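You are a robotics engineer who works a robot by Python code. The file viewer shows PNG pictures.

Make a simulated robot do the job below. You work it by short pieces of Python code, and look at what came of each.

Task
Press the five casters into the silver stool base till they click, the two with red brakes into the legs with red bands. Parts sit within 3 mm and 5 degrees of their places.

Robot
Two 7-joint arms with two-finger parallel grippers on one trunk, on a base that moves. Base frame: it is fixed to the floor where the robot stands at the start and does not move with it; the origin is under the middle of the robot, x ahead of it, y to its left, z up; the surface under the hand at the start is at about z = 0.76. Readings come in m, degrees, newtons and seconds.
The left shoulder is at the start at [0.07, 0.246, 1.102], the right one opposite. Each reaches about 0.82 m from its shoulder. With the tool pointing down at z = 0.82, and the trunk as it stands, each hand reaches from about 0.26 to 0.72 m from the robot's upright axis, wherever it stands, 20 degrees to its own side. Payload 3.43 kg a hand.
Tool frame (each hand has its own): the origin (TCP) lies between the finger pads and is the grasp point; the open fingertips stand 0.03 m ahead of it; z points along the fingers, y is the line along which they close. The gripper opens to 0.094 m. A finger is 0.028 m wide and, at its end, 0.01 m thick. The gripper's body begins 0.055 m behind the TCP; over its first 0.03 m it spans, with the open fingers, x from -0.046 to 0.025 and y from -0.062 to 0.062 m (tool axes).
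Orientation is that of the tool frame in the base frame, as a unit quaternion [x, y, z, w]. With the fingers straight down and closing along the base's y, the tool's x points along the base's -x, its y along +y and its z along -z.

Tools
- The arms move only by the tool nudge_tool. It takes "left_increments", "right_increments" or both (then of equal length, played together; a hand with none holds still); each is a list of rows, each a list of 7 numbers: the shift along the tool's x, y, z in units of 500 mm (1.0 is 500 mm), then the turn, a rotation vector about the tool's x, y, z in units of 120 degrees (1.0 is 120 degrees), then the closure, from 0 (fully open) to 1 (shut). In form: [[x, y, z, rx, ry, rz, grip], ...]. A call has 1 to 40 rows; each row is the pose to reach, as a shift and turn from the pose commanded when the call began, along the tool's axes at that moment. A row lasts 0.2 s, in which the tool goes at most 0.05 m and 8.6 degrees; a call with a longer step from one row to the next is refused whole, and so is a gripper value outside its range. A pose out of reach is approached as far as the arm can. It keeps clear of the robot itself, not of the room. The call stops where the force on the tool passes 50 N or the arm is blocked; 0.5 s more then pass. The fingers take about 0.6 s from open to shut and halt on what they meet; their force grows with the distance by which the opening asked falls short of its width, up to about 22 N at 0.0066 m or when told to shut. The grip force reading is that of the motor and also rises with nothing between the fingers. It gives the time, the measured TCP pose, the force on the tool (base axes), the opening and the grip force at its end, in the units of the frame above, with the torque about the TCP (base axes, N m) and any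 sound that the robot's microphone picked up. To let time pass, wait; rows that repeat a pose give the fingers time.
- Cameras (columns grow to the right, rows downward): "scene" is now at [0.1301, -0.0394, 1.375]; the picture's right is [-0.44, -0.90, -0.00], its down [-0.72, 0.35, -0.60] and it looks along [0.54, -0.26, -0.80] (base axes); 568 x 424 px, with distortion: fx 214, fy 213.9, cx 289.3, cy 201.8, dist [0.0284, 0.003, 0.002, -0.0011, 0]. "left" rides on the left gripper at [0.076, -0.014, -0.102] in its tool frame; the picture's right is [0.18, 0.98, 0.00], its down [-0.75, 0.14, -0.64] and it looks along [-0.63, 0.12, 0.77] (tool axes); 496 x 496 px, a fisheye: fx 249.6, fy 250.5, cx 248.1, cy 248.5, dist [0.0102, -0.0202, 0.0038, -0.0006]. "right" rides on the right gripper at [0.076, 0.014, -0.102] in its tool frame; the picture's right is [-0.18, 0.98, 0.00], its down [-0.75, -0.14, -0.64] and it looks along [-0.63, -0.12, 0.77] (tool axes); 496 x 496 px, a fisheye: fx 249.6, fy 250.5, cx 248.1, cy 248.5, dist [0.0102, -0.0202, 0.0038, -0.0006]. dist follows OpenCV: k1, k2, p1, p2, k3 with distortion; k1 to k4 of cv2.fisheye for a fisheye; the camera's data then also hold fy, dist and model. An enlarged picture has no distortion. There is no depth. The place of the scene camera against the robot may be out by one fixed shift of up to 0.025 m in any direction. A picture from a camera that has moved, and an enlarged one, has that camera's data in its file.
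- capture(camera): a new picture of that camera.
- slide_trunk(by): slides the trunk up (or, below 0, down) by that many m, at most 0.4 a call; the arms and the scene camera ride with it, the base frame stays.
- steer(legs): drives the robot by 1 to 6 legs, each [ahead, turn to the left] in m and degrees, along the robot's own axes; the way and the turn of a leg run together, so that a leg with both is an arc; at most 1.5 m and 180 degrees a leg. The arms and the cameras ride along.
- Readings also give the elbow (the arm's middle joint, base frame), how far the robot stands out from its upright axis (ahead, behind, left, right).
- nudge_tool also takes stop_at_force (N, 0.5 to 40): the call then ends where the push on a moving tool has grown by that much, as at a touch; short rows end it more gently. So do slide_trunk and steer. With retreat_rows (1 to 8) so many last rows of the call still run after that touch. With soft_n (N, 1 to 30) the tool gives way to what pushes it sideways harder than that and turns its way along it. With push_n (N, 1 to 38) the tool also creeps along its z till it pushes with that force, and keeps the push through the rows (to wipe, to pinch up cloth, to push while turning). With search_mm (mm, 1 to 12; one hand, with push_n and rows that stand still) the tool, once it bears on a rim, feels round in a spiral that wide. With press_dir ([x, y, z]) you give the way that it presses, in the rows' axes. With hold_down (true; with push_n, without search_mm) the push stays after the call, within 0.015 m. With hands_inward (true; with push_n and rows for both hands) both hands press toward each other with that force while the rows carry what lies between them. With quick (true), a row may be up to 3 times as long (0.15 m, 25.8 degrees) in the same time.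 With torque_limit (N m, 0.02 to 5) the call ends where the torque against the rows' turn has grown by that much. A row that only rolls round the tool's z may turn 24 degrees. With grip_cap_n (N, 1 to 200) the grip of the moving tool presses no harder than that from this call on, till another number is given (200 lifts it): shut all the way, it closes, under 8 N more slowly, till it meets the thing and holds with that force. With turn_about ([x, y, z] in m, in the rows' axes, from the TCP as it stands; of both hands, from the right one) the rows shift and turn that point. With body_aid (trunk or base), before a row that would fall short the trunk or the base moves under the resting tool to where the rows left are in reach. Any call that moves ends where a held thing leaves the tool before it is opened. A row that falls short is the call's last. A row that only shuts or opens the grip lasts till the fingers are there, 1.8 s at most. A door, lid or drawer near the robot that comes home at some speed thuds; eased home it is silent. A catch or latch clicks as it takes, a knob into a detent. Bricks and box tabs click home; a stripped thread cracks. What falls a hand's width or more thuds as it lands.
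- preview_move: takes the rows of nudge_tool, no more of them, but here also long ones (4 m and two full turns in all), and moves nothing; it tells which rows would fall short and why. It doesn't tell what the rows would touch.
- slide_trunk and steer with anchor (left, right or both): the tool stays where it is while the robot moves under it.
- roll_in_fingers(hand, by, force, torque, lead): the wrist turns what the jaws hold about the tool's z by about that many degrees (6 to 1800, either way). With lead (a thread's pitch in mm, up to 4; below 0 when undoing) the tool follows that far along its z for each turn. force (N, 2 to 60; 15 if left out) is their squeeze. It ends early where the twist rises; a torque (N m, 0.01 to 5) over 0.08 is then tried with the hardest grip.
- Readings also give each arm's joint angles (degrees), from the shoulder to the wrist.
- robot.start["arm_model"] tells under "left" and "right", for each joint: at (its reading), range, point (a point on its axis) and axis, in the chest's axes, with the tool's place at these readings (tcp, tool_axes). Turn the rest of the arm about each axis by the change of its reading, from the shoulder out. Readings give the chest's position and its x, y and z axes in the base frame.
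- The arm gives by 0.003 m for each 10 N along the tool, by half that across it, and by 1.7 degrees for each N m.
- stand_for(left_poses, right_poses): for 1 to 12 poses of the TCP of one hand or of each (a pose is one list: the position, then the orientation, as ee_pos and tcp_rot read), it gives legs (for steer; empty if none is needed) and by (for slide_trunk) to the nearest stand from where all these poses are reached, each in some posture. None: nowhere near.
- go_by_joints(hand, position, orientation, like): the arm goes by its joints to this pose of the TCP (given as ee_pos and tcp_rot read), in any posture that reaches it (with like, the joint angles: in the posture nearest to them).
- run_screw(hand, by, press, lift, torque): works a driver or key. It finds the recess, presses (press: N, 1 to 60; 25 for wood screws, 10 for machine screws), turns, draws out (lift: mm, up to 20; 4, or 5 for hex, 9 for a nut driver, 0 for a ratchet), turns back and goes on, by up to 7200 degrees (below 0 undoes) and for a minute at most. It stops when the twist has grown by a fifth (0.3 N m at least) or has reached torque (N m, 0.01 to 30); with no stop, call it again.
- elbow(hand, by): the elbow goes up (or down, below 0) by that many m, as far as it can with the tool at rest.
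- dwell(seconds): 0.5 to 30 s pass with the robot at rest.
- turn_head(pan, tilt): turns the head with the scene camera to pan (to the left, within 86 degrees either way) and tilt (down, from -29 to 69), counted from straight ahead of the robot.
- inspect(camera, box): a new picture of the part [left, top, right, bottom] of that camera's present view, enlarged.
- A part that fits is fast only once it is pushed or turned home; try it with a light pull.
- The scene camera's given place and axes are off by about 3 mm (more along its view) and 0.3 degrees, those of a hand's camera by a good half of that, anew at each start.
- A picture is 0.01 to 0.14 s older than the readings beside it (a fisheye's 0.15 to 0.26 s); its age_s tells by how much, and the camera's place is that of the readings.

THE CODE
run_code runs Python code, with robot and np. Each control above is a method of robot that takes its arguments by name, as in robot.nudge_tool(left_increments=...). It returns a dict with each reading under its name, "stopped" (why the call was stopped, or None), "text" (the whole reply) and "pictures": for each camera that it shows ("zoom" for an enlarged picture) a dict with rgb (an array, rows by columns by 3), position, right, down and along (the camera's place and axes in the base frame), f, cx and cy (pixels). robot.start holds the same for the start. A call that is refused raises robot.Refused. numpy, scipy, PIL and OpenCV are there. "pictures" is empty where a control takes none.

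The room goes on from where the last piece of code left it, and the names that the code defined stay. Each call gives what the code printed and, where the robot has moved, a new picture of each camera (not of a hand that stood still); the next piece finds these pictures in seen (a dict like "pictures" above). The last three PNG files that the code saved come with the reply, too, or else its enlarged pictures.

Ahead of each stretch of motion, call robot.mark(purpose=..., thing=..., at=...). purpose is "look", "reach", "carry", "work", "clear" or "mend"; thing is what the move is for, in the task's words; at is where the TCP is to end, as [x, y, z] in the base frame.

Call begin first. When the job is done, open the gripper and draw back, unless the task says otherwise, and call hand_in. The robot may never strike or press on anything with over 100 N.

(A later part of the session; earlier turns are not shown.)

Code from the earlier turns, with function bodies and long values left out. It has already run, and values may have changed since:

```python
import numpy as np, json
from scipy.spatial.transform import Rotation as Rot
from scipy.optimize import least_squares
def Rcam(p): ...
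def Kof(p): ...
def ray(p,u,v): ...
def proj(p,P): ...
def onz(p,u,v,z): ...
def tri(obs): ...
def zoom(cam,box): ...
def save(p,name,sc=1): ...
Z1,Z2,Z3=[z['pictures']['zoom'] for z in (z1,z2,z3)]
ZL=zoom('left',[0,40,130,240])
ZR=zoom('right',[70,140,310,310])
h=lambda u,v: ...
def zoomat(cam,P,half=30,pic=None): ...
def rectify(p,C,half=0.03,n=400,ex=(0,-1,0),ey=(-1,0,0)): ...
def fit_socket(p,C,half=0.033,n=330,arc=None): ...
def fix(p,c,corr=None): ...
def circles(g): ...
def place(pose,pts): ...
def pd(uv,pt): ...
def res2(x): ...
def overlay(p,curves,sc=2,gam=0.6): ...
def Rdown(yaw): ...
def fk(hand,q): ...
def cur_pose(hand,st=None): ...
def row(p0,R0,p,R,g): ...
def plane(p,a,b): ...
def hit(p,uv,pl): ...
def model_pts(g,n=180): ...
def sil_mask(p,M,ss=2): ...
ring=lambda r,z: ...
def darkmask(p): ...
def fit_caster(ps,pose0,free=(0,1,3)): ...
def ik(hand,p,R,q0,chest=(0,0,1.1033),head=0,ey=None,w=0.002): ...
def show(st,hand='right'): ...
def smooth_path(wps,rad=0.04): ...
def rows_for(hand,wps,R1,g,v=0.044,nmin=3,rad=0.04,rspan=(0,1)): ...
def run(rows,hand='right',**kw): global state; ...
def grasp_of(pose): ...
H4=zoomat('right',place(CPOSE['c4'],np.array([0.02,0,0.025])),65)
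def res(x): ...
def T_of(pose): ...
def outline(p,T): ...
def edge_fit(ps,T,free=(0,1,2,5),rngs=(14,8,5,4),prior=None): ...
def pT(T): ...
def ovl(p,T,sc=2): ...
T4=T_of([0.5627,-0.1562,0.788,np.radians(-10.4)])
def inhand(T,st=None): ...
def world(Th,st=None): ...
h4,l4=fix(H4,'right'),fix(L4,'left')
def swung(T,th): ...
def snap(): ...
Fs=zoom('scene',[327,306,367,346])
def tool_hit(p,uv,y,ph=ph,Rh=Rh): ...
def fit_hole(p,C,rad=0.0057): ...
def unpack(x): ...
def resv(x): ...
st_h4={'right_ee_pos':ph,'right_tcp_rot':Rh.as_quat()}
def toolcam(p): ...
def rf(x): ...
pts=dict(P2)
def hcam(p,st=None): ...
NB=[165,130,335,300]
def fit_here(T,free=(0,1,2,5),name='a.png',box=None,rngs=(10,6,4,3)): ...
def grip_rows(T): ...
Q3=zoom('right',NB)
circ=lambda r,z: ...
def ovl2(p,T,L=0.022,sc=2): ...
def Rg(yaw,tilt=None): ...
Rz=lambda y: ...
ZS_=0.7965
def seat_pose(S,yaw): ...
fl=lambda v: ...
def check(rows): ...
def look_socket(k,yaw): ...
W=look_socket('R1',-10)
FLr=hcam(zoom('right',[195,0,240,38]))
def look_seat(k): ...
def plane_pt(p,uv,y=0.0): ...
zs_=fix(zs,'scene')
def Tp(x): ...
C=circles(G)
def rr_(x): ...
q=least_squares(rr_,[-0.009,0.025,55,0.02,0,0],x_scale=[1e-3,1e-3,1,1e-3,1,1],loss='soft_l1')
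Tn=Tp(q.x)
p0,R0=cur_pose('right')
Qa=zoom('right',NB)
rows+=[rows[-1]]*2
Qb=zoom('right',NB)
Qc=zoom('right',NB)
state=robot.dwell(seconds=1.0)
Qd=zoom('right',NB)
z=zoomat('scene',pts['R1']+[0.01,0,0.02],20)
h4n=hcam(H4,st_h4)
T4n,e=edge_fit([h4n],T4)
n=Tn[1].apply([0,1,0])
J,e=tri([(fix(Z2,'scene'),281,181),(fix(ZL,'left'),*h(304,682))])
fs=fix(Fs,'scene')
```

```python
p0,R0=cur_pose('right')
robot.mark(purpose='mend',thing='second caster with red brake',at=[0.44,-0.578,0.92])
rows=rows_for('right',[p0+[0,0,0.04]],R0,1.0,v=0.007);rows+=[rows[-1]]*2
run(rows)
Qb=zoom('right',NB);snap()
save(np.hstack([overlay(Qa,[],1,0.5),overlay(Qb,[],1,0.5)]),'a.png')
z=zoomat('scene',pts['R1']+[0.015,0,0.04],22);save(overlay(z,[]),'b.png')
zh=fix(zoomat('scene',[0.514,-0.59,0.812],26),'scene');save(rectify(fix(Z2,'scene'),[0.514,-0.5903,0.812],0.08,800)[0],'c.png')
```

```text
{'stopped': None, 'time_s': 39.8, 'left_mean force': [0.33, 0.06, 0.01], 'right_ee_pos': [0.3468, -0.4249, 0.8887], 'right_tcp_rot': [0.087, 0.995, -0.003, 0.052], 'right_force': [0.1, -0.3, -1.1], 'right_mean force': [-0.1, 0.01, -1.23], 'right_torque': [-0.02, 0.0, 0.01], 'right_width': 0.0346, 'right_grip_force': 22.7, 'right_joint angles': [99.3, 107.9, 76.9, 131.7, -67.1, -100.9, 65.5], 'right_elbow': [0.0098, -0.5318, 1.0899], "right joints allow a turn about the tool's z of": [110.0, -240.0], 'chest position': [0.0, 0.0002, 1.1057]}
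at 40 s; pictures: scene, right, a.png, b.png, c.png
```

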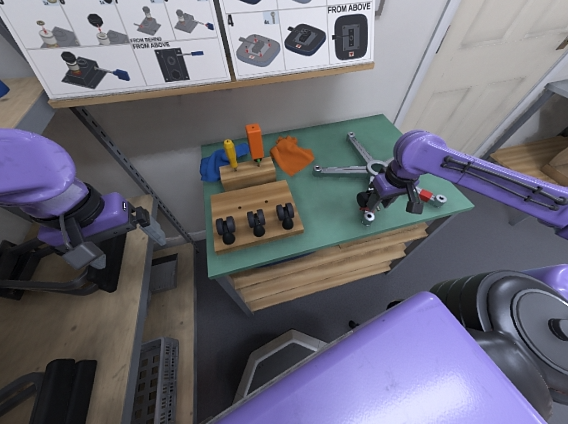

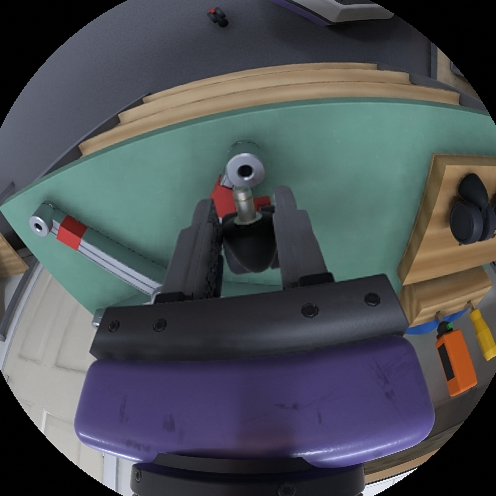

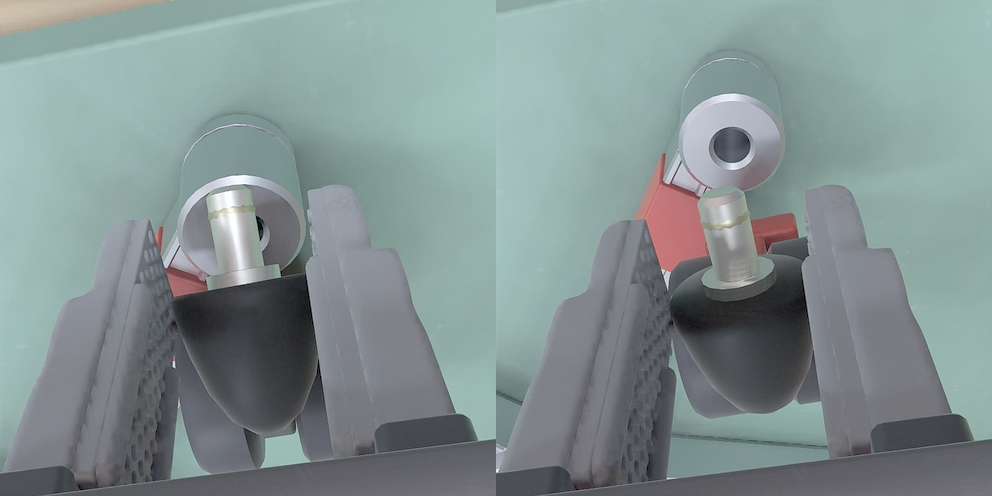

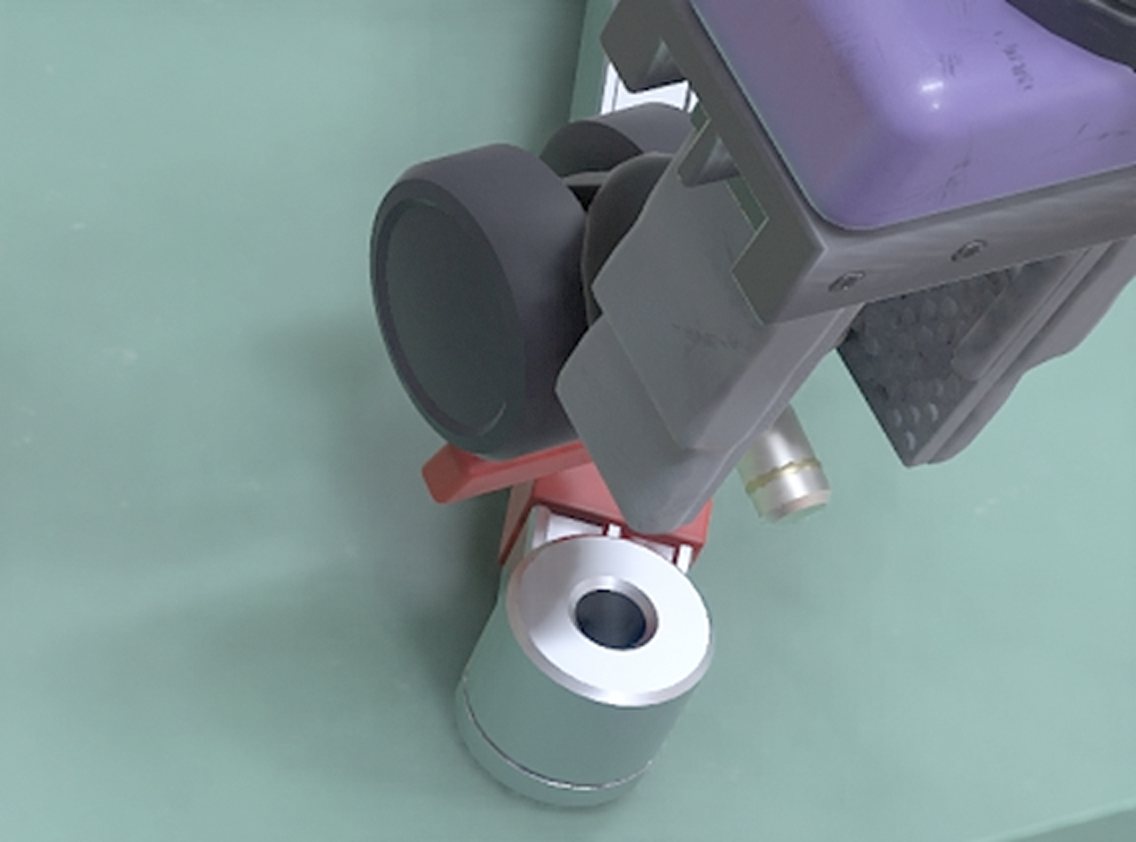

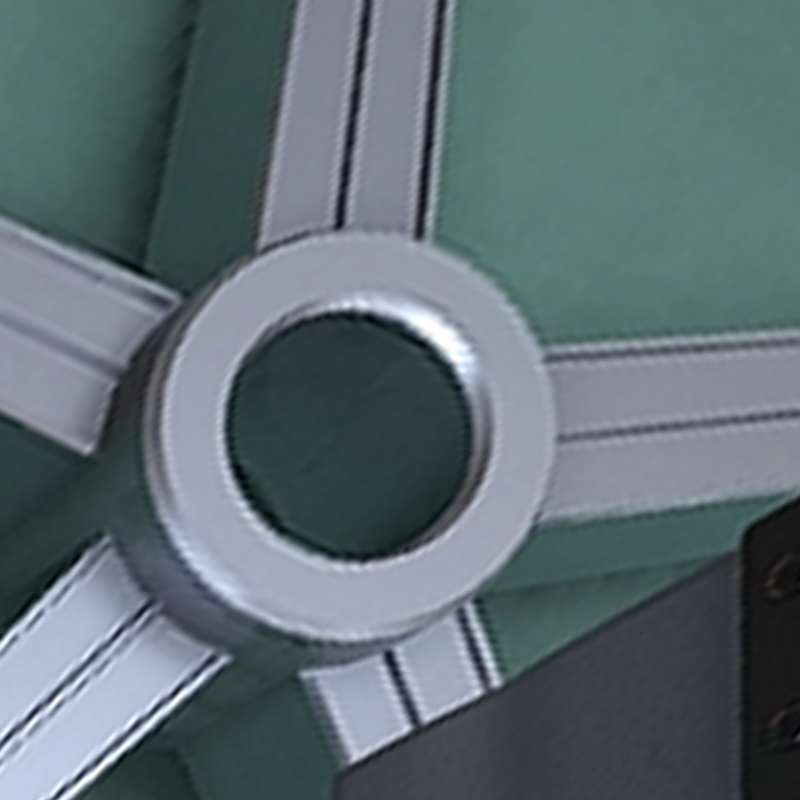

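```python
Qb_=hcam(Qb);z_=fix(z,'scene');P,R=cur_pose('right')
def rr2(x):
    T=Tp(x);w=lambda c:T[1].apply(c)+T[0];r=[]
    r+=list(proj(Qb_,w(np.array([[0,0,-0.02]])))[0]-(721.5-496,193))
    r+=list(proj(Qb_,w(np.array([[0,0,0.0]])))[0]-(737-496,272.5))
    for c,L in (('+o',[(371,255),(405,182),(480,225),(520,340),(508,425),(475,442),(400,375)]),('+i',[(505,144),(570,190),(588,225)])):
        r+=[pd(proj(z_,w(C[c]))+x[3:5],np.array(h(*q))) for q in L]
    r+=list(proj(z_,w(np.array([[0,0,-0.02]])))[0]+x[3:5]-h(800,510))
    r+=list((proj(z_,P+R.apply([0.013,-0.0181,0.03]))[0]+x[3:5]-h(908,465)))
    return np.array(r)
q2=least_squares(rr2,[-0.009,0.027,88,0,0],x_scale=[1e-3,1e-3,1,1,1],loss='soft_l1');print(q2.x,np.abs(q2.fun).round(1))
Tn=Tp(q2.x);n=Tn[1].apply([0,1,0])
for uv in ((422,467),(440,503)):
    J=hit(z_,np.array(h(*uv))-q2.x[3:5],(n,n@Tn[0]+0.0155));print(uv,Tn[1].inv().apply(J-Tn[0]),J)
J=hit(Qb_,(793-496,213),(n,n@Tn[0]+0.0155));print('hand',Tn[1].inv().apply(J-Tn[0]))
print(tri([(z_,*(np.array(h(440,503))-q2.x[3:5])),(Qb_,793-496,213)]),Tn[1].inv().apply(tri([(z_,*(np.array(h(440,503))-q2.x[3:5])),(Qb_,793-496,213)])[0]-Tn[0]))
for p,uv in ((fix(Z2,'scene'),proj(fix(Z2,'scene'),np.array([0.514,-0.5903,0.812])+np.array([-(433-400),-(358-400),0])*2e-4)[0]),(fix(ZL,'left'),h(303,678))):
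    o,d=ray(p,*uv);t=(np.array([0.514,-0.5903])-o[:2])@d[:2]/(d[:2]@d[:2]);print('hub top',o+t*d)
save(ovl2(Qb_,Tn,0.02),'a.png')
```

```text
[-0.0104  0.0297 82.9866  2.0602 -5.2703] [0.4 0.1 1.  0.5 0.5 0.3 0.2 0.4 0.3 3.6 1.1 0.4 1.1 2.2 0.7 0.4 0.2 0.2]
(422, 467) [0.074  0.0155 0.0224] [ 0.3959 -0.4175  0.792 ]
(440, 503) [0.0733 0.0155 0.0152] [ 0.3888 -0.4163  0.7911]
hand [1.0598 0.0155 0.3985]
(array([ 0.3892, -0.4166,  0.791 ]), [0.0003354096345544221, 0.00033540963455427105]) [0.0735 0.0152 0.0157]
hub top [ 0.5135 -0.5907  0.803 ]
hub top [ 0.509  -0.5916  0.8016]
at 40 s; pictures: a.png
```

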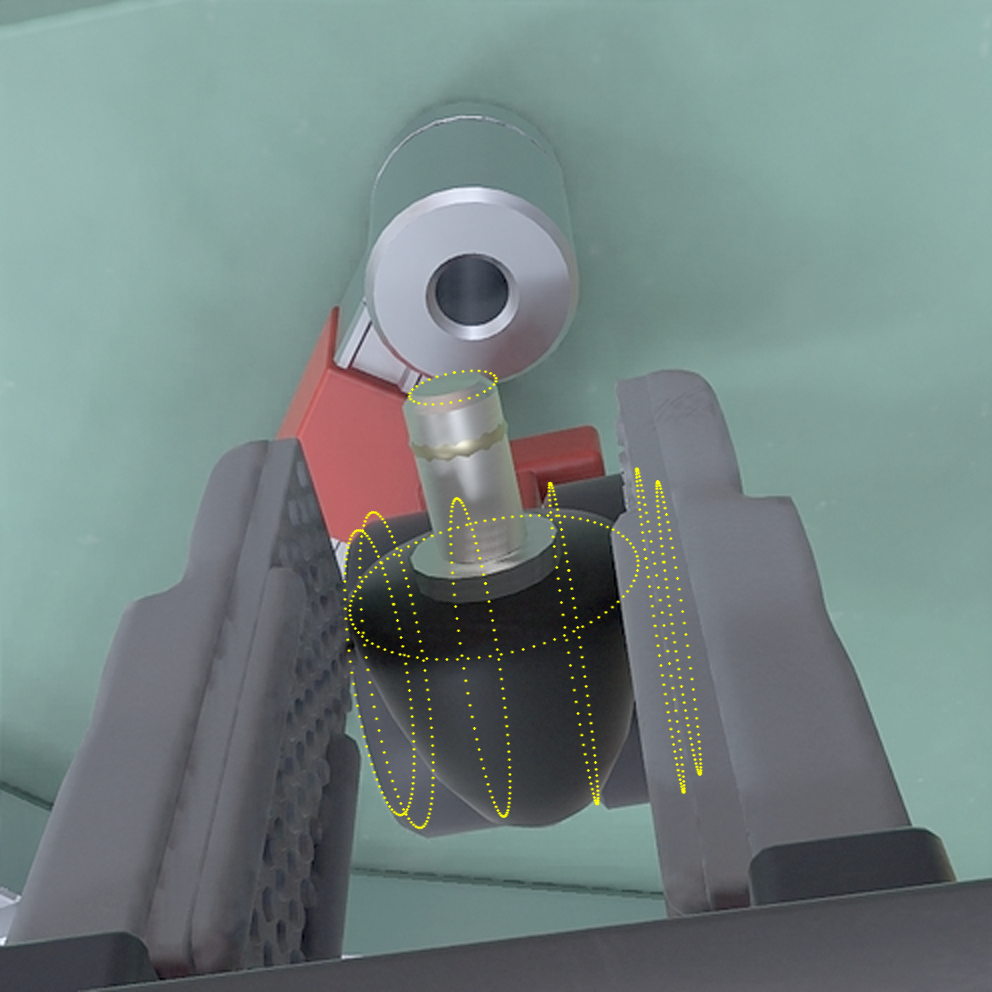

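```python
PIV=np.array([-0.009,0,0.028]);exx=Rz(-10).apply([1,0,0]);up=np.array([0,0,1.])
Qh=np.array([0.514,-0.5895,0.803])-0.030*exx
def piv_at(th): a=np.radians(8.6-th);return Qh-0.076*(np.cos(a)*exx+np.sin(a)*up)
def tcp_of(piv,R): return piv-R.apply(PIV)
t1=tcp_of(piv_at(77),Rg(-10))
p0,R0=cur_pose('right')
rows=rows_for('right',[p0+[0.003,-0.003,0.028],t1+[0,0,0.018],t1+[0,0,0.005]],Rg(-10),1.0,v=0.02,rad=0.015);check(rows)
robot.mark(purpose='mend',thing='second caster with red brake',at=fl(t1))
run(rows)
Qc=zoom('right',NB);snap()
save(np.hstack([overlay(Qb,[],1,0.5),overlay(Qc,[],1,0.5)]),'a.png')
z=zoomat('scene',Qh+[-0.01,0,0.025],22);save(overlay(fix(z,'scene'),[Qh+np.linspace(-.015,.015,200)[:,None]*Rz(-10).apply([0,1,0])]),'b.png')
```

```text
every row is in reach 16
{'stopped': None, 'time_s': 43.8, 'right_ee_pos': [0.4442, -0.5776, 0.9073], 'right_tcp_rot': [0.087, 0.995, -0.008, 0.052], 'right_force': [-0.6, -0.3, -1.3], 'right_torque': [-0.01, 0.01, -0.01], 'right_width': 0.0346, 'right_grip_force': 22.2, 'right_joint angles': [102.1, 91.7, 76.8, 90.6, -61.0, -99.8, 39.8], 'right_elbow': [0.0925, -0.5367, 1.1025], "right joints allow a turn about the tool's z of": [130.0, -210.0], 'chest position': [0.0001, 0.0001, 1.1057]}
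at 44 s; pictures: scene, right, a.png, b.png
```

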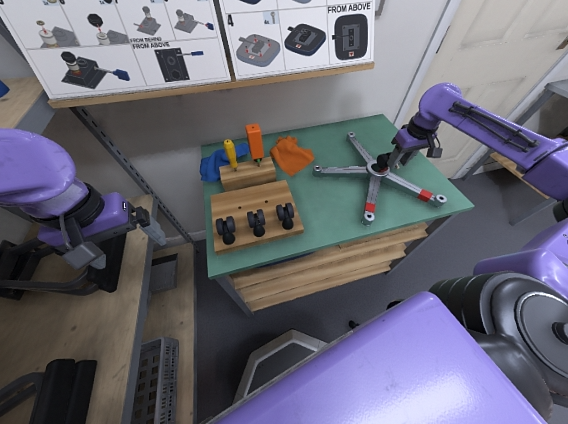

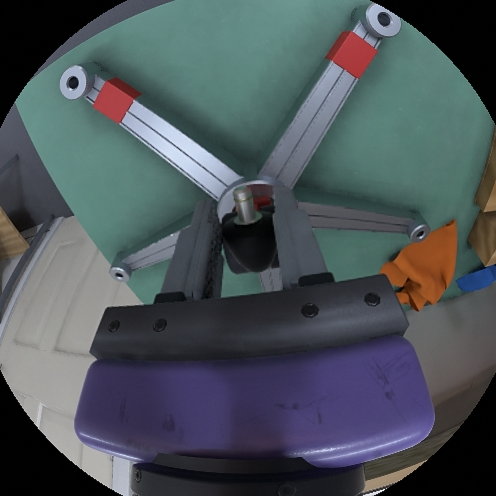

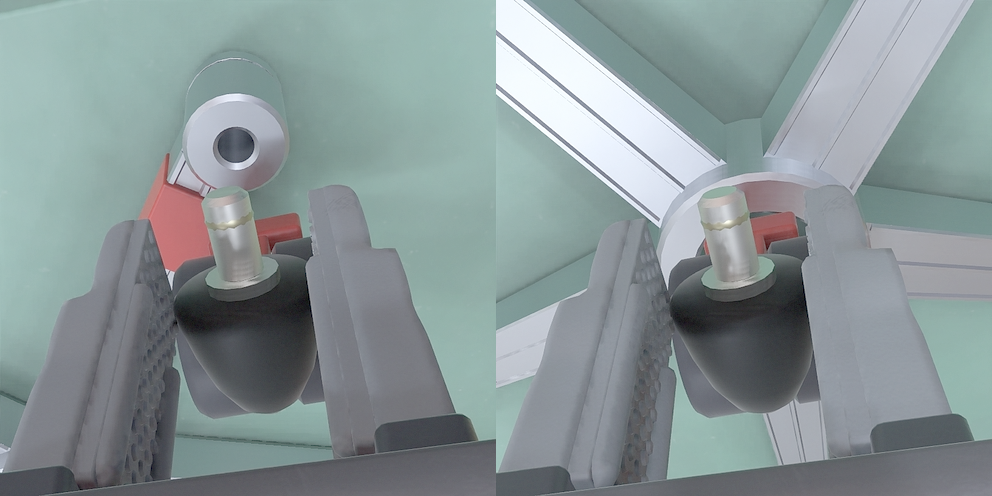

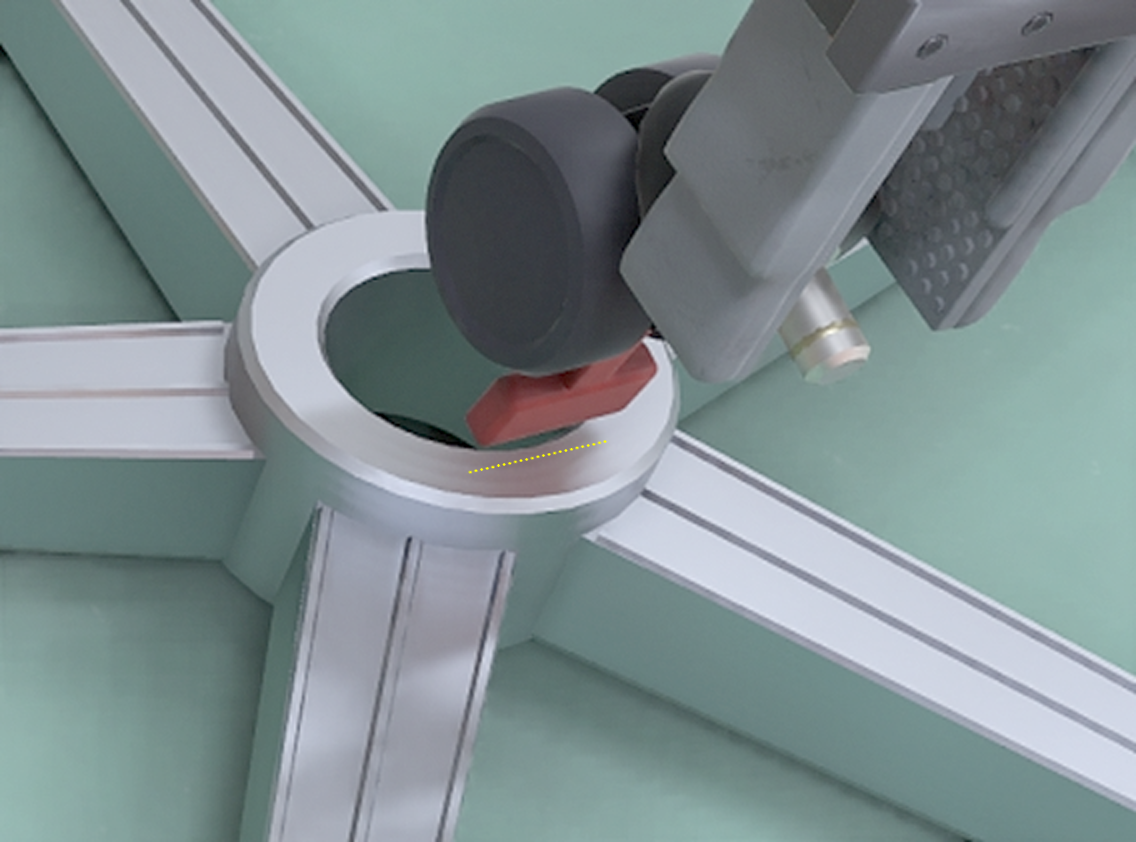

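```python
p0,R0=cur_pose('right')
ths=np.linspace(77,3,21);rows=[]
for i,th in enumerate(ths):
    Rr=Rg(-10,6+4*i/20);rows.append(row(p0,R0,tcp_of(piv_at(th),Rr),Rr,1.0))
check(rows)
robot.mark(purpose='mend',thing='second caster with red brake',at=fl(tcp_of(piv_at(3),Rr)))
run(rows,stop_at_force=6);print(tcp_of(piv_at(3),Rr))
snap();Qc=zoom('right',NB)
save(np.hstack([overlay(Q3,[],1,0.5),overlay(Qc,[],1,0.5)]),'a.png')
z=zoomat('scene',Qh-0.05*exx,22);save(overlay(z,[]),'b.png')
```

```text
every row is in reach 21
{'stopped': None, 'time_s': 48.6, 'right_ee_pos': [0.3981, -0.5685, 0.8214], 'right_tcp_rot': [0.088, 0.992, -0.007, 0.088], 'right_force': [0.0, -0.7, -0.9], 'right_torque': [-0.01, -0.04, 0.0], 'right_width': 0.0346, 'right_grip_force': 22.5, 'right_joint angles': [98.4, 101.6, 67.7, 101.3, -74.1, -78.6, 33.6], 'right_elbow': [0.0427, -0.5365, 1.0911], "right joints allow a turn about the tool's z of": [140.0, -200.0], 'chest position': [0.0002, 0.0001, 1.1057]}
[ 0.3965 -0.5688  0.8216]
at 49 s; pictures: scene, right, a.png, b.png
```

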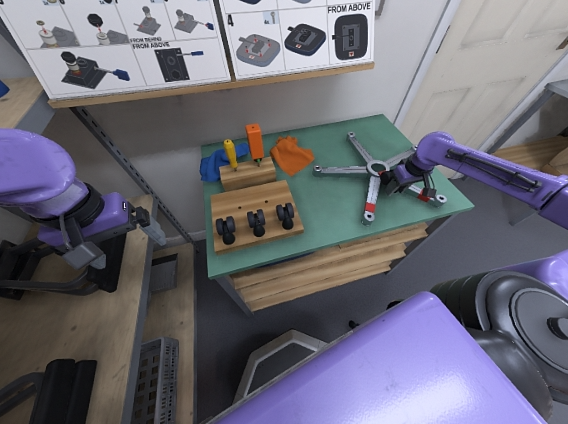

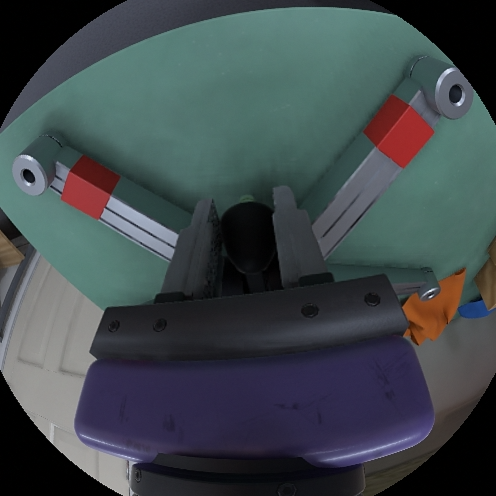

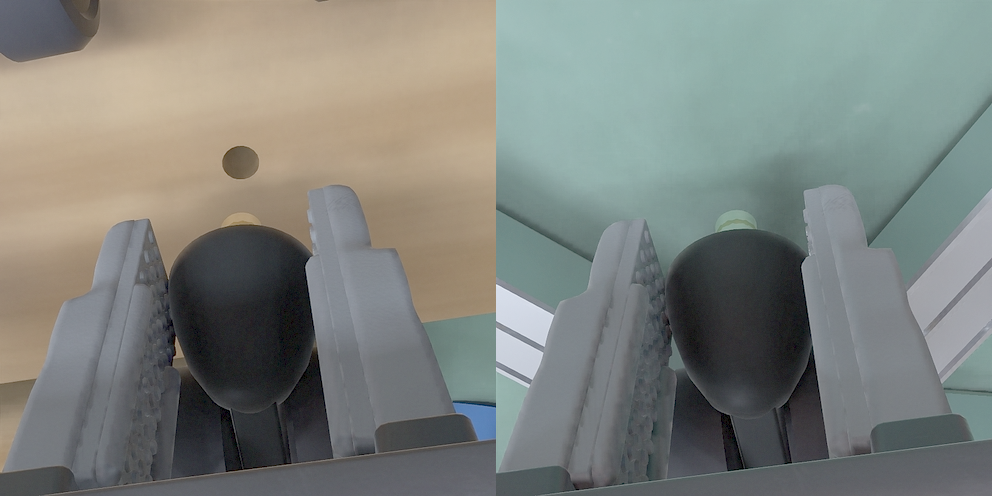

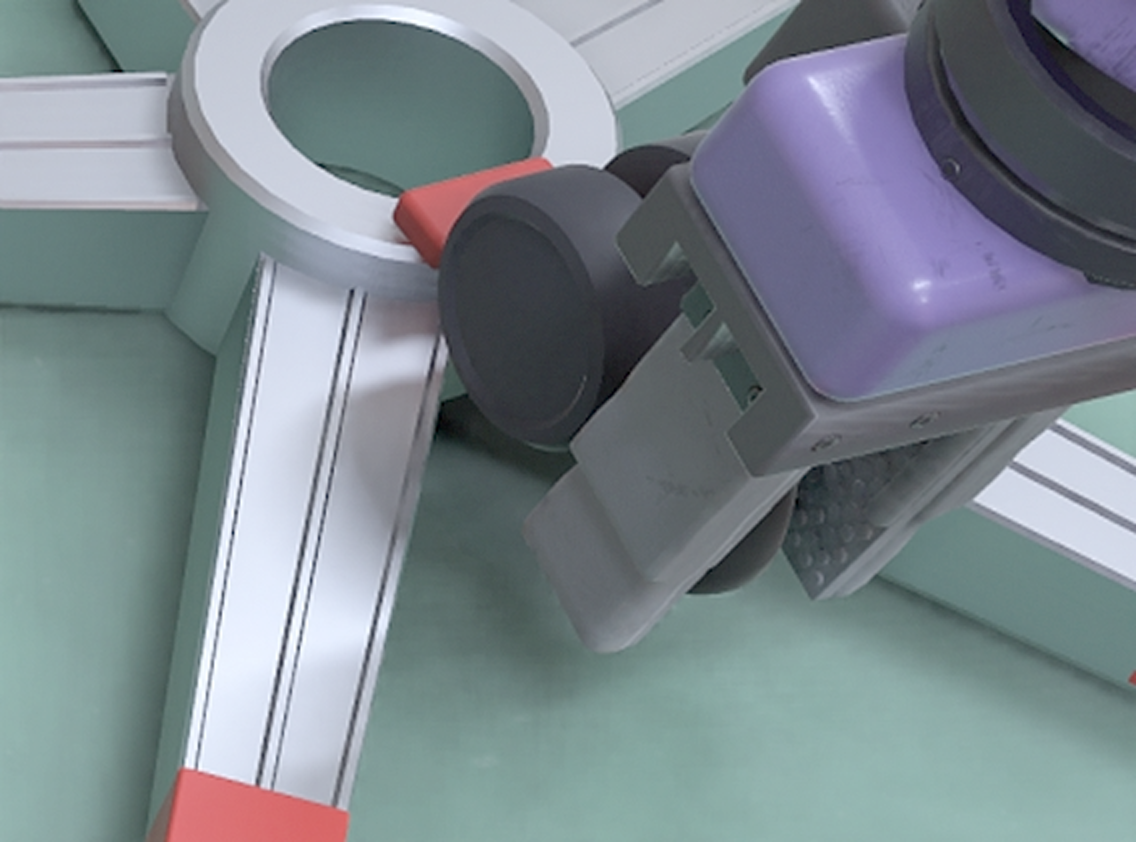

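```python
PIV=np.array([-0.0084,0,0.0275]);REL=10.0
def tip_tool(rel,piv=None): return (PIV if piv is None else piv)+0.0248*np.array([np.sin(np.radians(rel)),0,np.cos(np.radians(rel))])
p0,R0=cur_pose('right');pv=p0+R0.apply(PIV)
rows=[]
for tl,dz in ((11,-0.0013),(13,-0.0026),(16,-0.0026),(19,-0.001),(22,0.004)):
    Rr=Rg(-10,tl);pl_=tcp_of(pv+[0,0,dz],Rr);rows.append(row(p0,R0,pl_,Rr,1.0))
def more_rows(pa,Ra,wps,R1,g,**kw):
    global state
    keep=state;p0,R0=cur_pose('right')
    state=dict(state);state['right_ee_pos']=pa;state['right_tcp_rot']=Ra.as_quat()
    rr=rows_for('right',wps,R1,g,**kw);state=keep
    return [row(p0,R0,pa+Ra.apply(np.array(r[:3])*0.5),Ra*Rot.from_rotvec(np.array(r[3:6])*120,degrees=True),g) for r in rr]
YS=5.0;Re=Rg(YS,22)
S=np.r_[W[:2],ZS_]
hov=S+[0,0,0.022]-Re.apply(tip_tool(REL))
rows+=more_rows(pl_,Rr,[np.r_[pl_[:2],hov[2]],hov],Re,1.0,v=0.02,rad=0.025,rspan=(0.3,1));check(rows)
robot.mark(purpose='carry',thing='second caster with red brake',at=fl(seat_pose(S,YS)))
run(rows)
snap();Qc=zoom('right',NB)
save(np.hstack([overlay(Q3,[],1,0.5),overlay(Qc,[],1,0.5)]),'a.png')
EB=[212,155,282,225]
Qe=hcam(zoom('right',EB));save(overlay(Qe,[],2,0.7),'b.png')
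```

```text
every row is in reach 19
{'stopped': None, 'time_s': 52.9, 'right_ee_pos': [0.3333, -0.4278, 0.8662], 'right_tcp_rot': [-0.043, 0.981, 0.009, 0.191], 'right_force': [-0.1, -0.9, -1.4], 'right_torque': [0.02, 0.04, 0.0], 'right_width': 0.0345, 'right_grip_force': 21.5, 'right_joint angles': [96.3, 123.4, 71.8, 139.2, -86.6, -73.7, 33.9], 'right_elbow': [-0.0663, -0.5045, 1.0807], "right joints allow a turn about the tool's z of": [130.0, -200.0], 'chest position': [0.0001, 0.0002, 1.1057]}
at 53 s; pictures: scene, right, a.png, b.png
```

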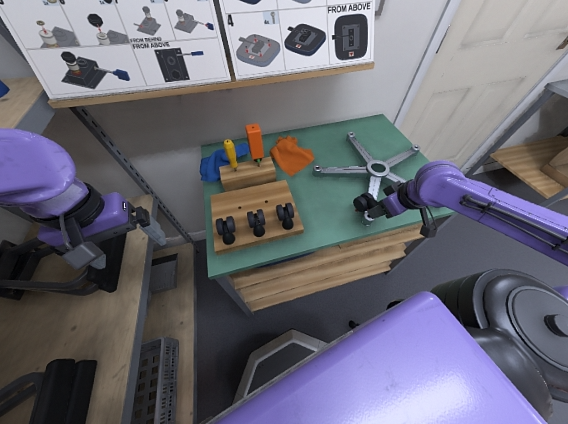

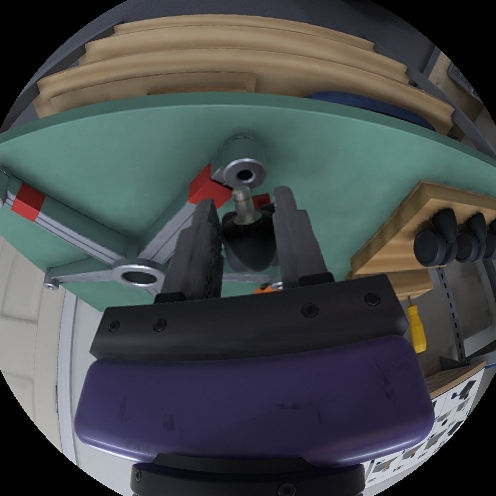

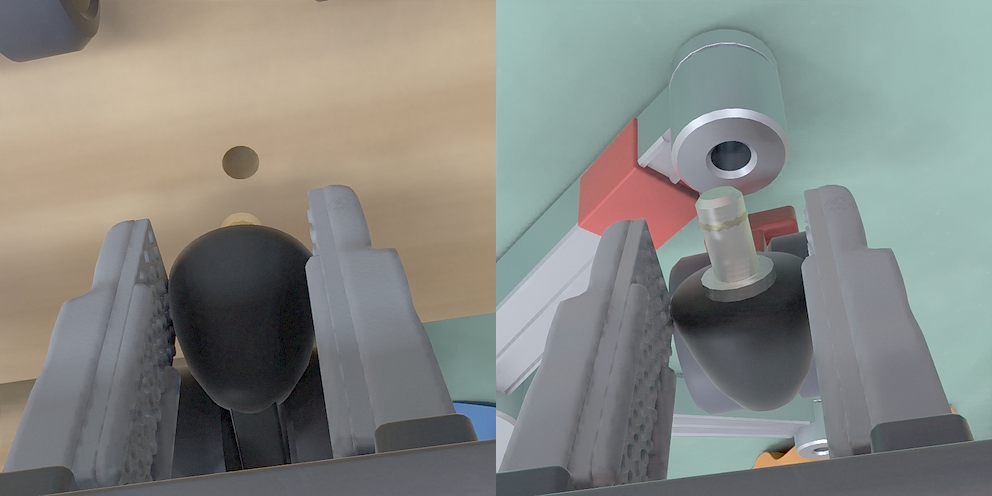

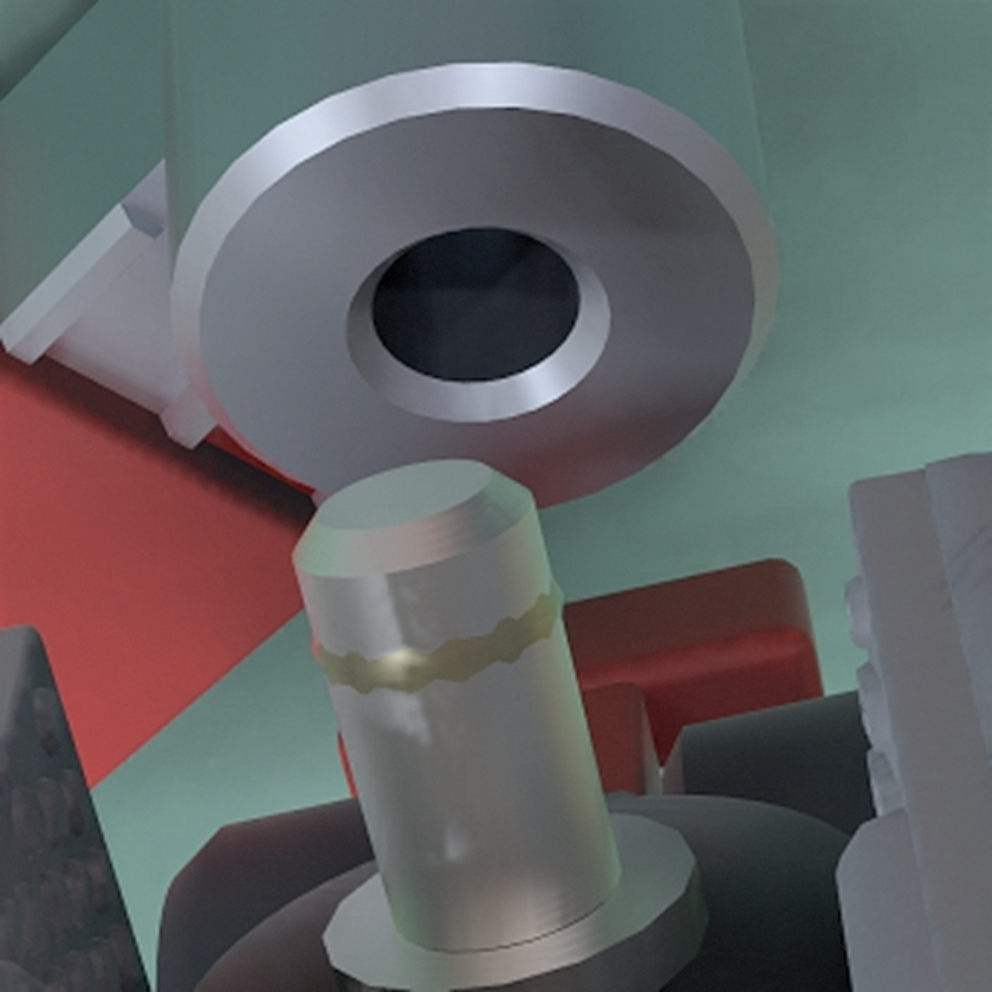

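```python
P,R=cur_pose('right')
Wn,sc,im=fit_socket(Qe,S);print('socket',Wn,sc)
Qf=hcam(zoom('right',[195,178,300,283]));save(overlay(Qf,[],2,0.5),'a.png')
z=zoomat('scene',pts['R1']+[0.015,0,0.03],22);save(overlay(z,[]),'b.png');z_=fix(z,'scene')
for k in ('R1','R2'):
  for yaw in (-10,5,20,35):
    Rr=Rg(yaw,85);Sk=np.r_[pts[k][:2],ZS_]
    rows=[row(P,R,tcp_of(Sk+[0,0,0.06],Rg((yaw+5)/2,50)),Rg((yaw+5)/2,50),1.0),row(P,R,tcp_of(Sk+[0,0,0.045],Rr),Rr,1.0),row(P,R,tcp_of(Sk+[0,0,0.005],Rr),Rr,1.0)]
    qq,e,el=ik('right',tcp_of(Sk+[0,0,0.025],Rr),Rr,np.array(state['right_joint angles']))
    print(k,yaw,robot.preview_move(right_increments=rows)['text'],qq.round(0),el)
```

```text
socket [ 0.3566 -0.4257  0.7965] 0.9967000008430891
R1 -10 right hand would fall short: row 1, 2, 3 (row 1: joint 4 at its end (1 is at the shoulder); short by 0.003 m and 14.0 degrees; another posture of the arm reaches the last pose; with body_aid the robot looks for a place from which the rows are in reach) [ 108.  145.   21.  131. -110.   34.  -47.] [-0.1414 -0.421   1.0061]
R1 5 every row is in reach [ 105.  142.   29.  125. -148.   30.   -3.] [-0.1344 -0.4373  1.0232]
R1 20 every row is in reach [  93.  125.   37.  116. -158.   47.    6.] [-0.0818 -0.4924  1.0712]
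R1 35 every row is in reach [124. 145.  37. 106. -12. -64. -92.] [-0.1053 -0.4268  0.9573]
R2 -10 every row is in reach [ 101.  130.   42.   89. -150.   48.   17.] [-0.0943 -0.4803  1.0496]
R2 5 every row is in reach [  96.  117.   37.   74. -162.   72.   19.] [-0.0444 -0.5112  1.067 ]
R2 20 every row is in reach [ 168.  144.   71.   53.  -34. -117.  -57.] [ 0.0342 -0.4394  0.8888]
R2 35 right hand would fall short: row 3 (row 3: joint 1 at its end (1 is at the shoulder); short by 0.031 m and 0.0 degrees; the last pose is in reach with the trunk moved by -0.05 m; with body_aid the robot looks for a place from which the rows are in reach) [ 168.  116.    8.   20.   30. -130.  -70.] [ 0.0735 -0.5092  0.9791]
at 53 s; pictures: scene, a.png, b.png
```

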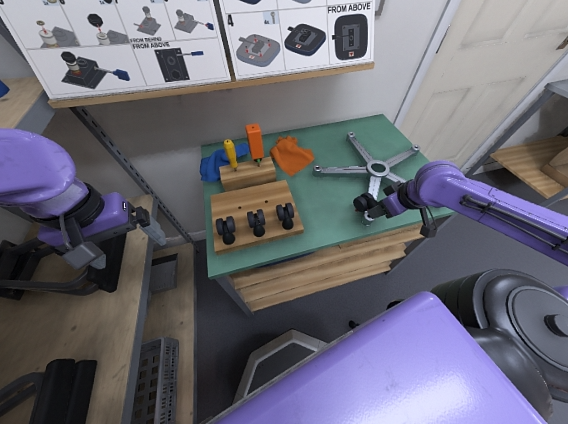

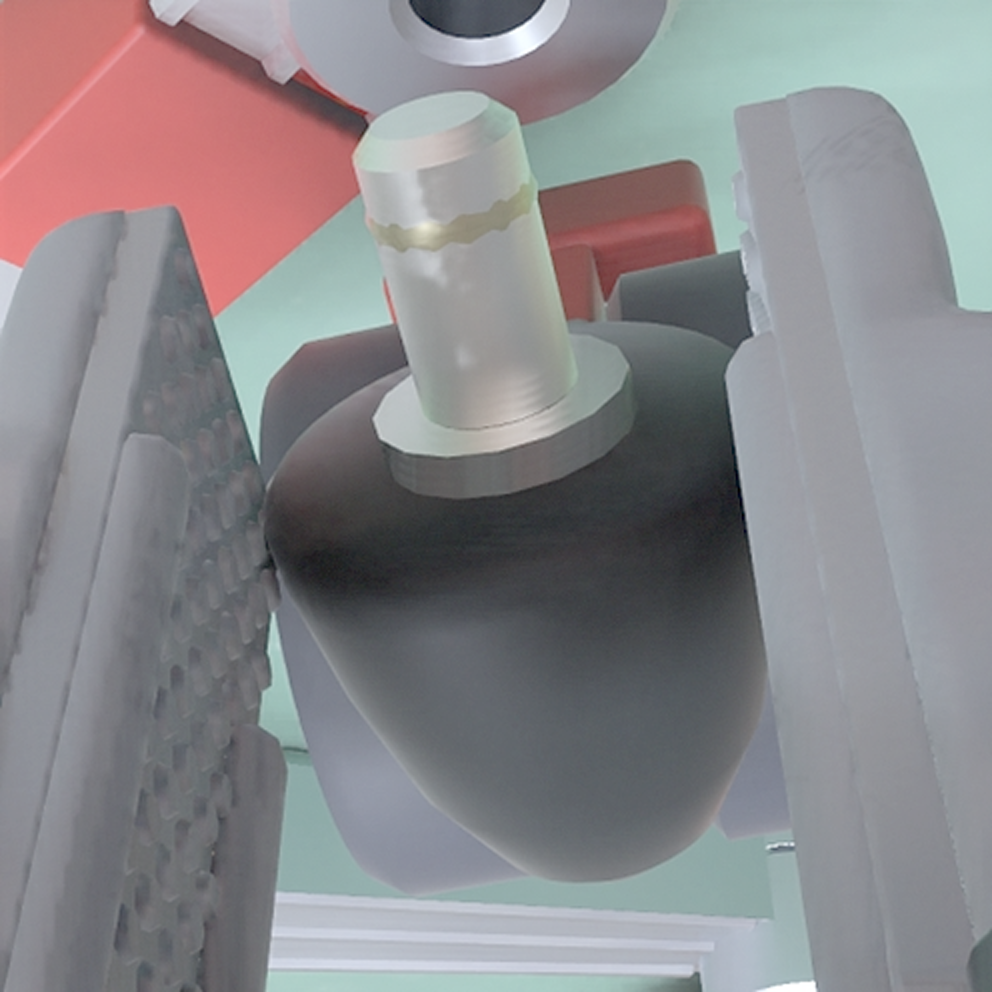

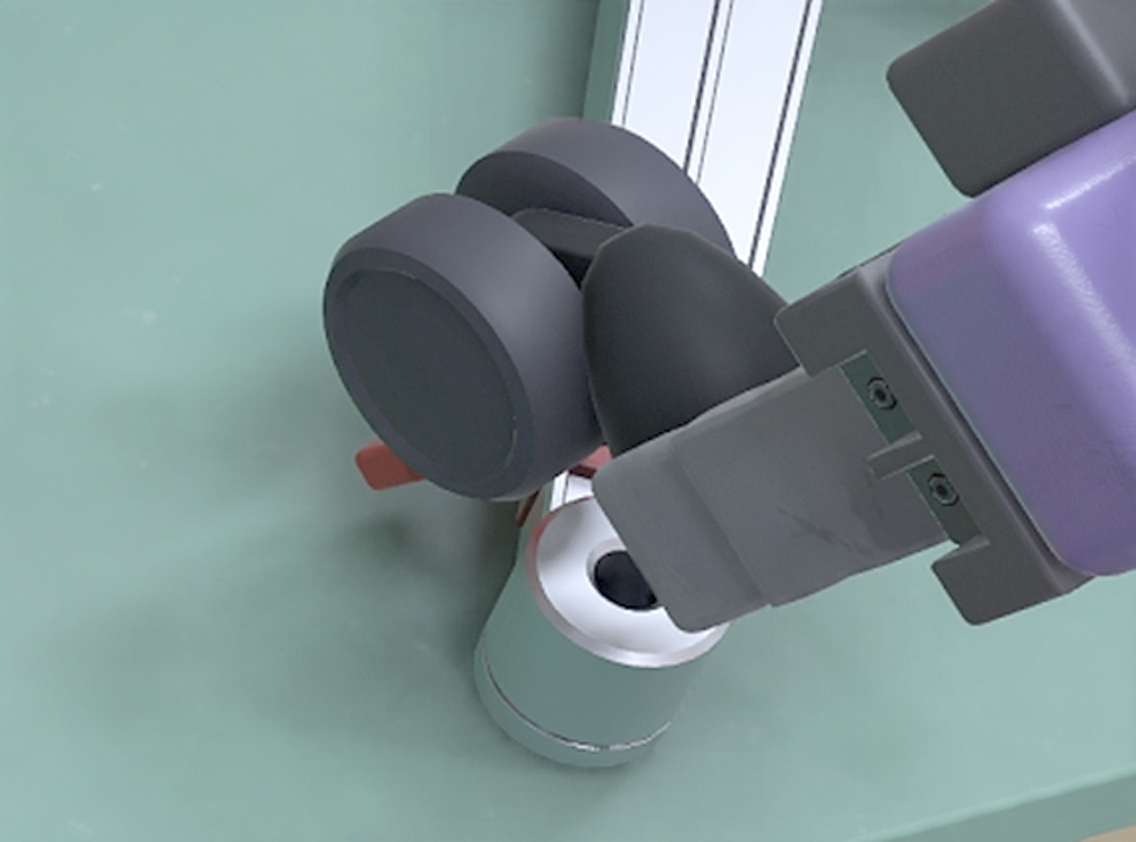

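```python
FLIP=Rot.from_quat([0,1,0,0])
def Th6(x):
    Rr=FLIP*Rot.from_euler('YXZ',x[3:6],degrees=True);return (np.array(x[:3])-Rr.apply([0,0,0.0048]),Rr)
def fit6(x):
    T=world(Th6(x));w=lambda c:T[1].apply(c)+T[0];r=[]
    for cc,L in ((circ(x[8],-0.02),[(319,512),(350,478),(400,463),(455,459),(490,472),(465,505),(415,524),(360,529)]),
                 (circ(x[9],-0.0185),[(294,552),(320,573),(370,578),(440,566),(500,540),(532,503)]),
                 (circ(x[9],0),[(405,940),(470,950),(550,933),(605,903)]),
                 (circ(0.009,0),[(324,942),(350,978),(420,990),(560,972),(665,915),(698,860),(675,820),(625,812)])):
        r+=[pd(proj(Qe,w(cc)),np.array(h(*q))) for q in L]
    r+=list(0.5*(proj(Qe,w(np.array([[0.0735,0.0152,0.0157]])))[0]-h(793,562)))
    r+=list(0.5*(proj(z_,w(np.array([[0.0735,0.0152,0.0157]])))[0]+x[6:8]-h(372,489)))
    for c,L in (('-t',[(305,341),(410,893)]),('-o',[(268,385),(365,870),(312,720)]),('+i',[(622,274),(728,838)])):
        r+=[0.5*pd(proj(Qf,w(C[c]+[x[10],0,x[11]])),np.array(h(*q))) for q in L]
    for c,L in (('+o',[(325,305),(365,250),(450,272),(515,360),(534,440),(495,490),(400,452)]),('+i',[(440,194),(520,222),(575,285)]),('-i',[(500,151),(580,175),(460,185)])):
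        r+=[0.5*pd(proj(z_,w(C[c]+[x[10],0,x[11]]))+x[6:8],np.array(h(*q))) for q in L]
    r+=list(proj(z_,Wn)[0]+x[6:8]-h(631,576))
    r+=[(x[9]-0.0055)/1e-4,x[10]/5e-4,x[11]/1e-3,x[1]/2e-4]
    return np.array(r)
q3=least_squares(fit6,[-0.009,0,0.0275,86,0,0,0,0,0.004,0.0055,0,0],x_scale=[1e-3]*3+[1]*5+[1e-3]*4,loss='soft_l1');print(q3.x,np.abs(q3.fun).round(1))
Tn=world(Th6(q3.x));print('pedal',Tn[1].apply([0.0735,0,0.0157])+Tn[0])
def path_q(poses,q0):
    out=[]
    for p,Rr in poses:
        q0,e,el=ik('right',p,Rr,q0,chest=np.array(state['chest position']),head=state['robot x, y, heading'][2]);out.append(np.r_[q0.round(0),round(e*1000),el])
    return np.array(out)
for yw in (5,20,35):
    print(yw);print(path_q([(tcp_of(S+[0,0,0.06],Rg(5+(yw-5)*t,22+64*t)),Rg(5+(yw-5)*t,22+64*t)) for t in np.linspace(0.1,1,10)],np.array(state['right_joint angles']))[1::2])
```

```text
[-0.0095  0.0001  0.0293 83.8422 -2.4848 -0.225   2.5524 -2.4932  0.0039
  0.0054 -0.0011  0.    ] [0.1 2.5 0.9 0.8 0.9 1.2 0.9 0.8 0.1 1.3 0.3 1.4 1.3 0.7 0.7 1.6 1.4 0.1
 0.4 0.6 1.5 0.3 0.3 0.9 1.8 2.5 0.4 0.  1.6 0.2 0.3 0.2 0.4 0.4 3.  0.8
 0.7 0.2 0.2 2.  0.9 0.5 1.1 0.9 0.7 0.1 0.9 0.3 0.3 0.9 0.9 0.9 0.6 2.2
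 0.  0.6]
pedal [ 0.3971 -0.4218  0.783 ]
5
[[ 100.      133.       67.      142.      -94.      -60.       23.
     3.       -0.1032   -0.4759    1.0635]
 [ 102.      143.       59.      142.     -100.      -41.        7.
     7.       -0.1368   -0.4421    1.0473]
 [  95.      145.       53.      142.     -107.      -15.       -7.
     0.       -0.1512   -0.4313    1.0686]
 [  79.      133.       51.      137.     -110.       23.      -21.
     0.       -0.1125   -0.472     1.1216]
 [  86.      129.       39.      130.     -125.       44.      -23.
     0.       -0.099    -0.4826    1.0952]]
20
[[ 100.      134.       67.      142.      -92.      -60.       19.
     0.       -0.105    -0.4744    1.0625]
 [ 104.      144.       59.      141.      -91.      -45.       -4.
     0.       -0.1384   -0.4369    1.0364]
 [  99.      145.       55.      136.      -68.      -25.      -43.
     0.       -0.1482   -0.4318    1.0553]
 [ 101.      145.       47.      130.      -19.      -26.      -97.
     0.       -0.1469   -0.4298    1.0438]
 [ 108.      145.       39.      121.        4.      -40.     -117.
     0.       -0.138    -0.4274    1.0136]]
35
[[101.     134.      67.     140.     -89.     -60.      13.       0.
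   -0.1046  -0.4741   1.0599]
 [107.     144.      59.     138.     -81.     -50.     -15.       0.
   -0.1338  -0.4377   1.0259]
 [106.     145.      55.     131.     -55.     -40.     -52.       0.
   -0.1405  -0.4318   1.0295]
 [111.     145.      49.     122.     -28.     -47.     -80.       0.
   -0.1329  -0.4302   1.0079]
 [120.     145.      41.     111.     -11.     -63.     -90.       0.
   -0.1135  -0.428    0.9722]]
at 53 s; pictures: none, as the robot has not moved
```

```python
TH5=Th6(q3.x);PIV=q3.x[:3].copy();S=np.r_[(Wn[:2]+W[:2])/2,ZS_]
p0,R0=cur_pose('right');pv=p0+R0.apply(PIV)
rows=[]
for t in np.arange(1,9)/8:
    f=3*t*t-2*t**3;Rr=Rg(5+20*f,22+26*f);rows.append(row(p0,R0,tcp_of(pv+(S+[0.005,0,0.06]-pv)*f,Rr),Rr,1.0))
check(rows)
robot.mark(purpose='mend',thing='second caster with red brake',at=fl(tcp_of(S+[0,0,0.04],Rg(38,84))))
run(rows)
Qd=zoom('right',NB);save(np.hstack([overlay(Qc,[],1,0.5),overlay(Qd,[],1,0.5)]),'a.png')
```

```text
every row is in reach 8
{'stopped': None, 'time_s': 55.3, 'right_ee_pos': [0.3389, -0.4382, 0.8689], 'right_tcp_rot': [-0.197, 0.892, 0.089, 0.397], 'right_force': [-0.3, 0.0, -1.6], 'right_torque': [-0.06, 0.05, 0.01], 'right_width': 0.0345, 'right_grip_force': 21.9, 'right_joint angles': [104.9, 138.6, 61.4, 132.6, -68.0, -50.7, -27.9], 'right_elbow': [-0.1215, -0.4574, 1.0421], "right joints allow a turn about the tool's z of": [320.0, -150.0], 'chest position': [0.0, 0.0003, 1.1057]}
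at 55 s; pictures: scene, right, a.png
```

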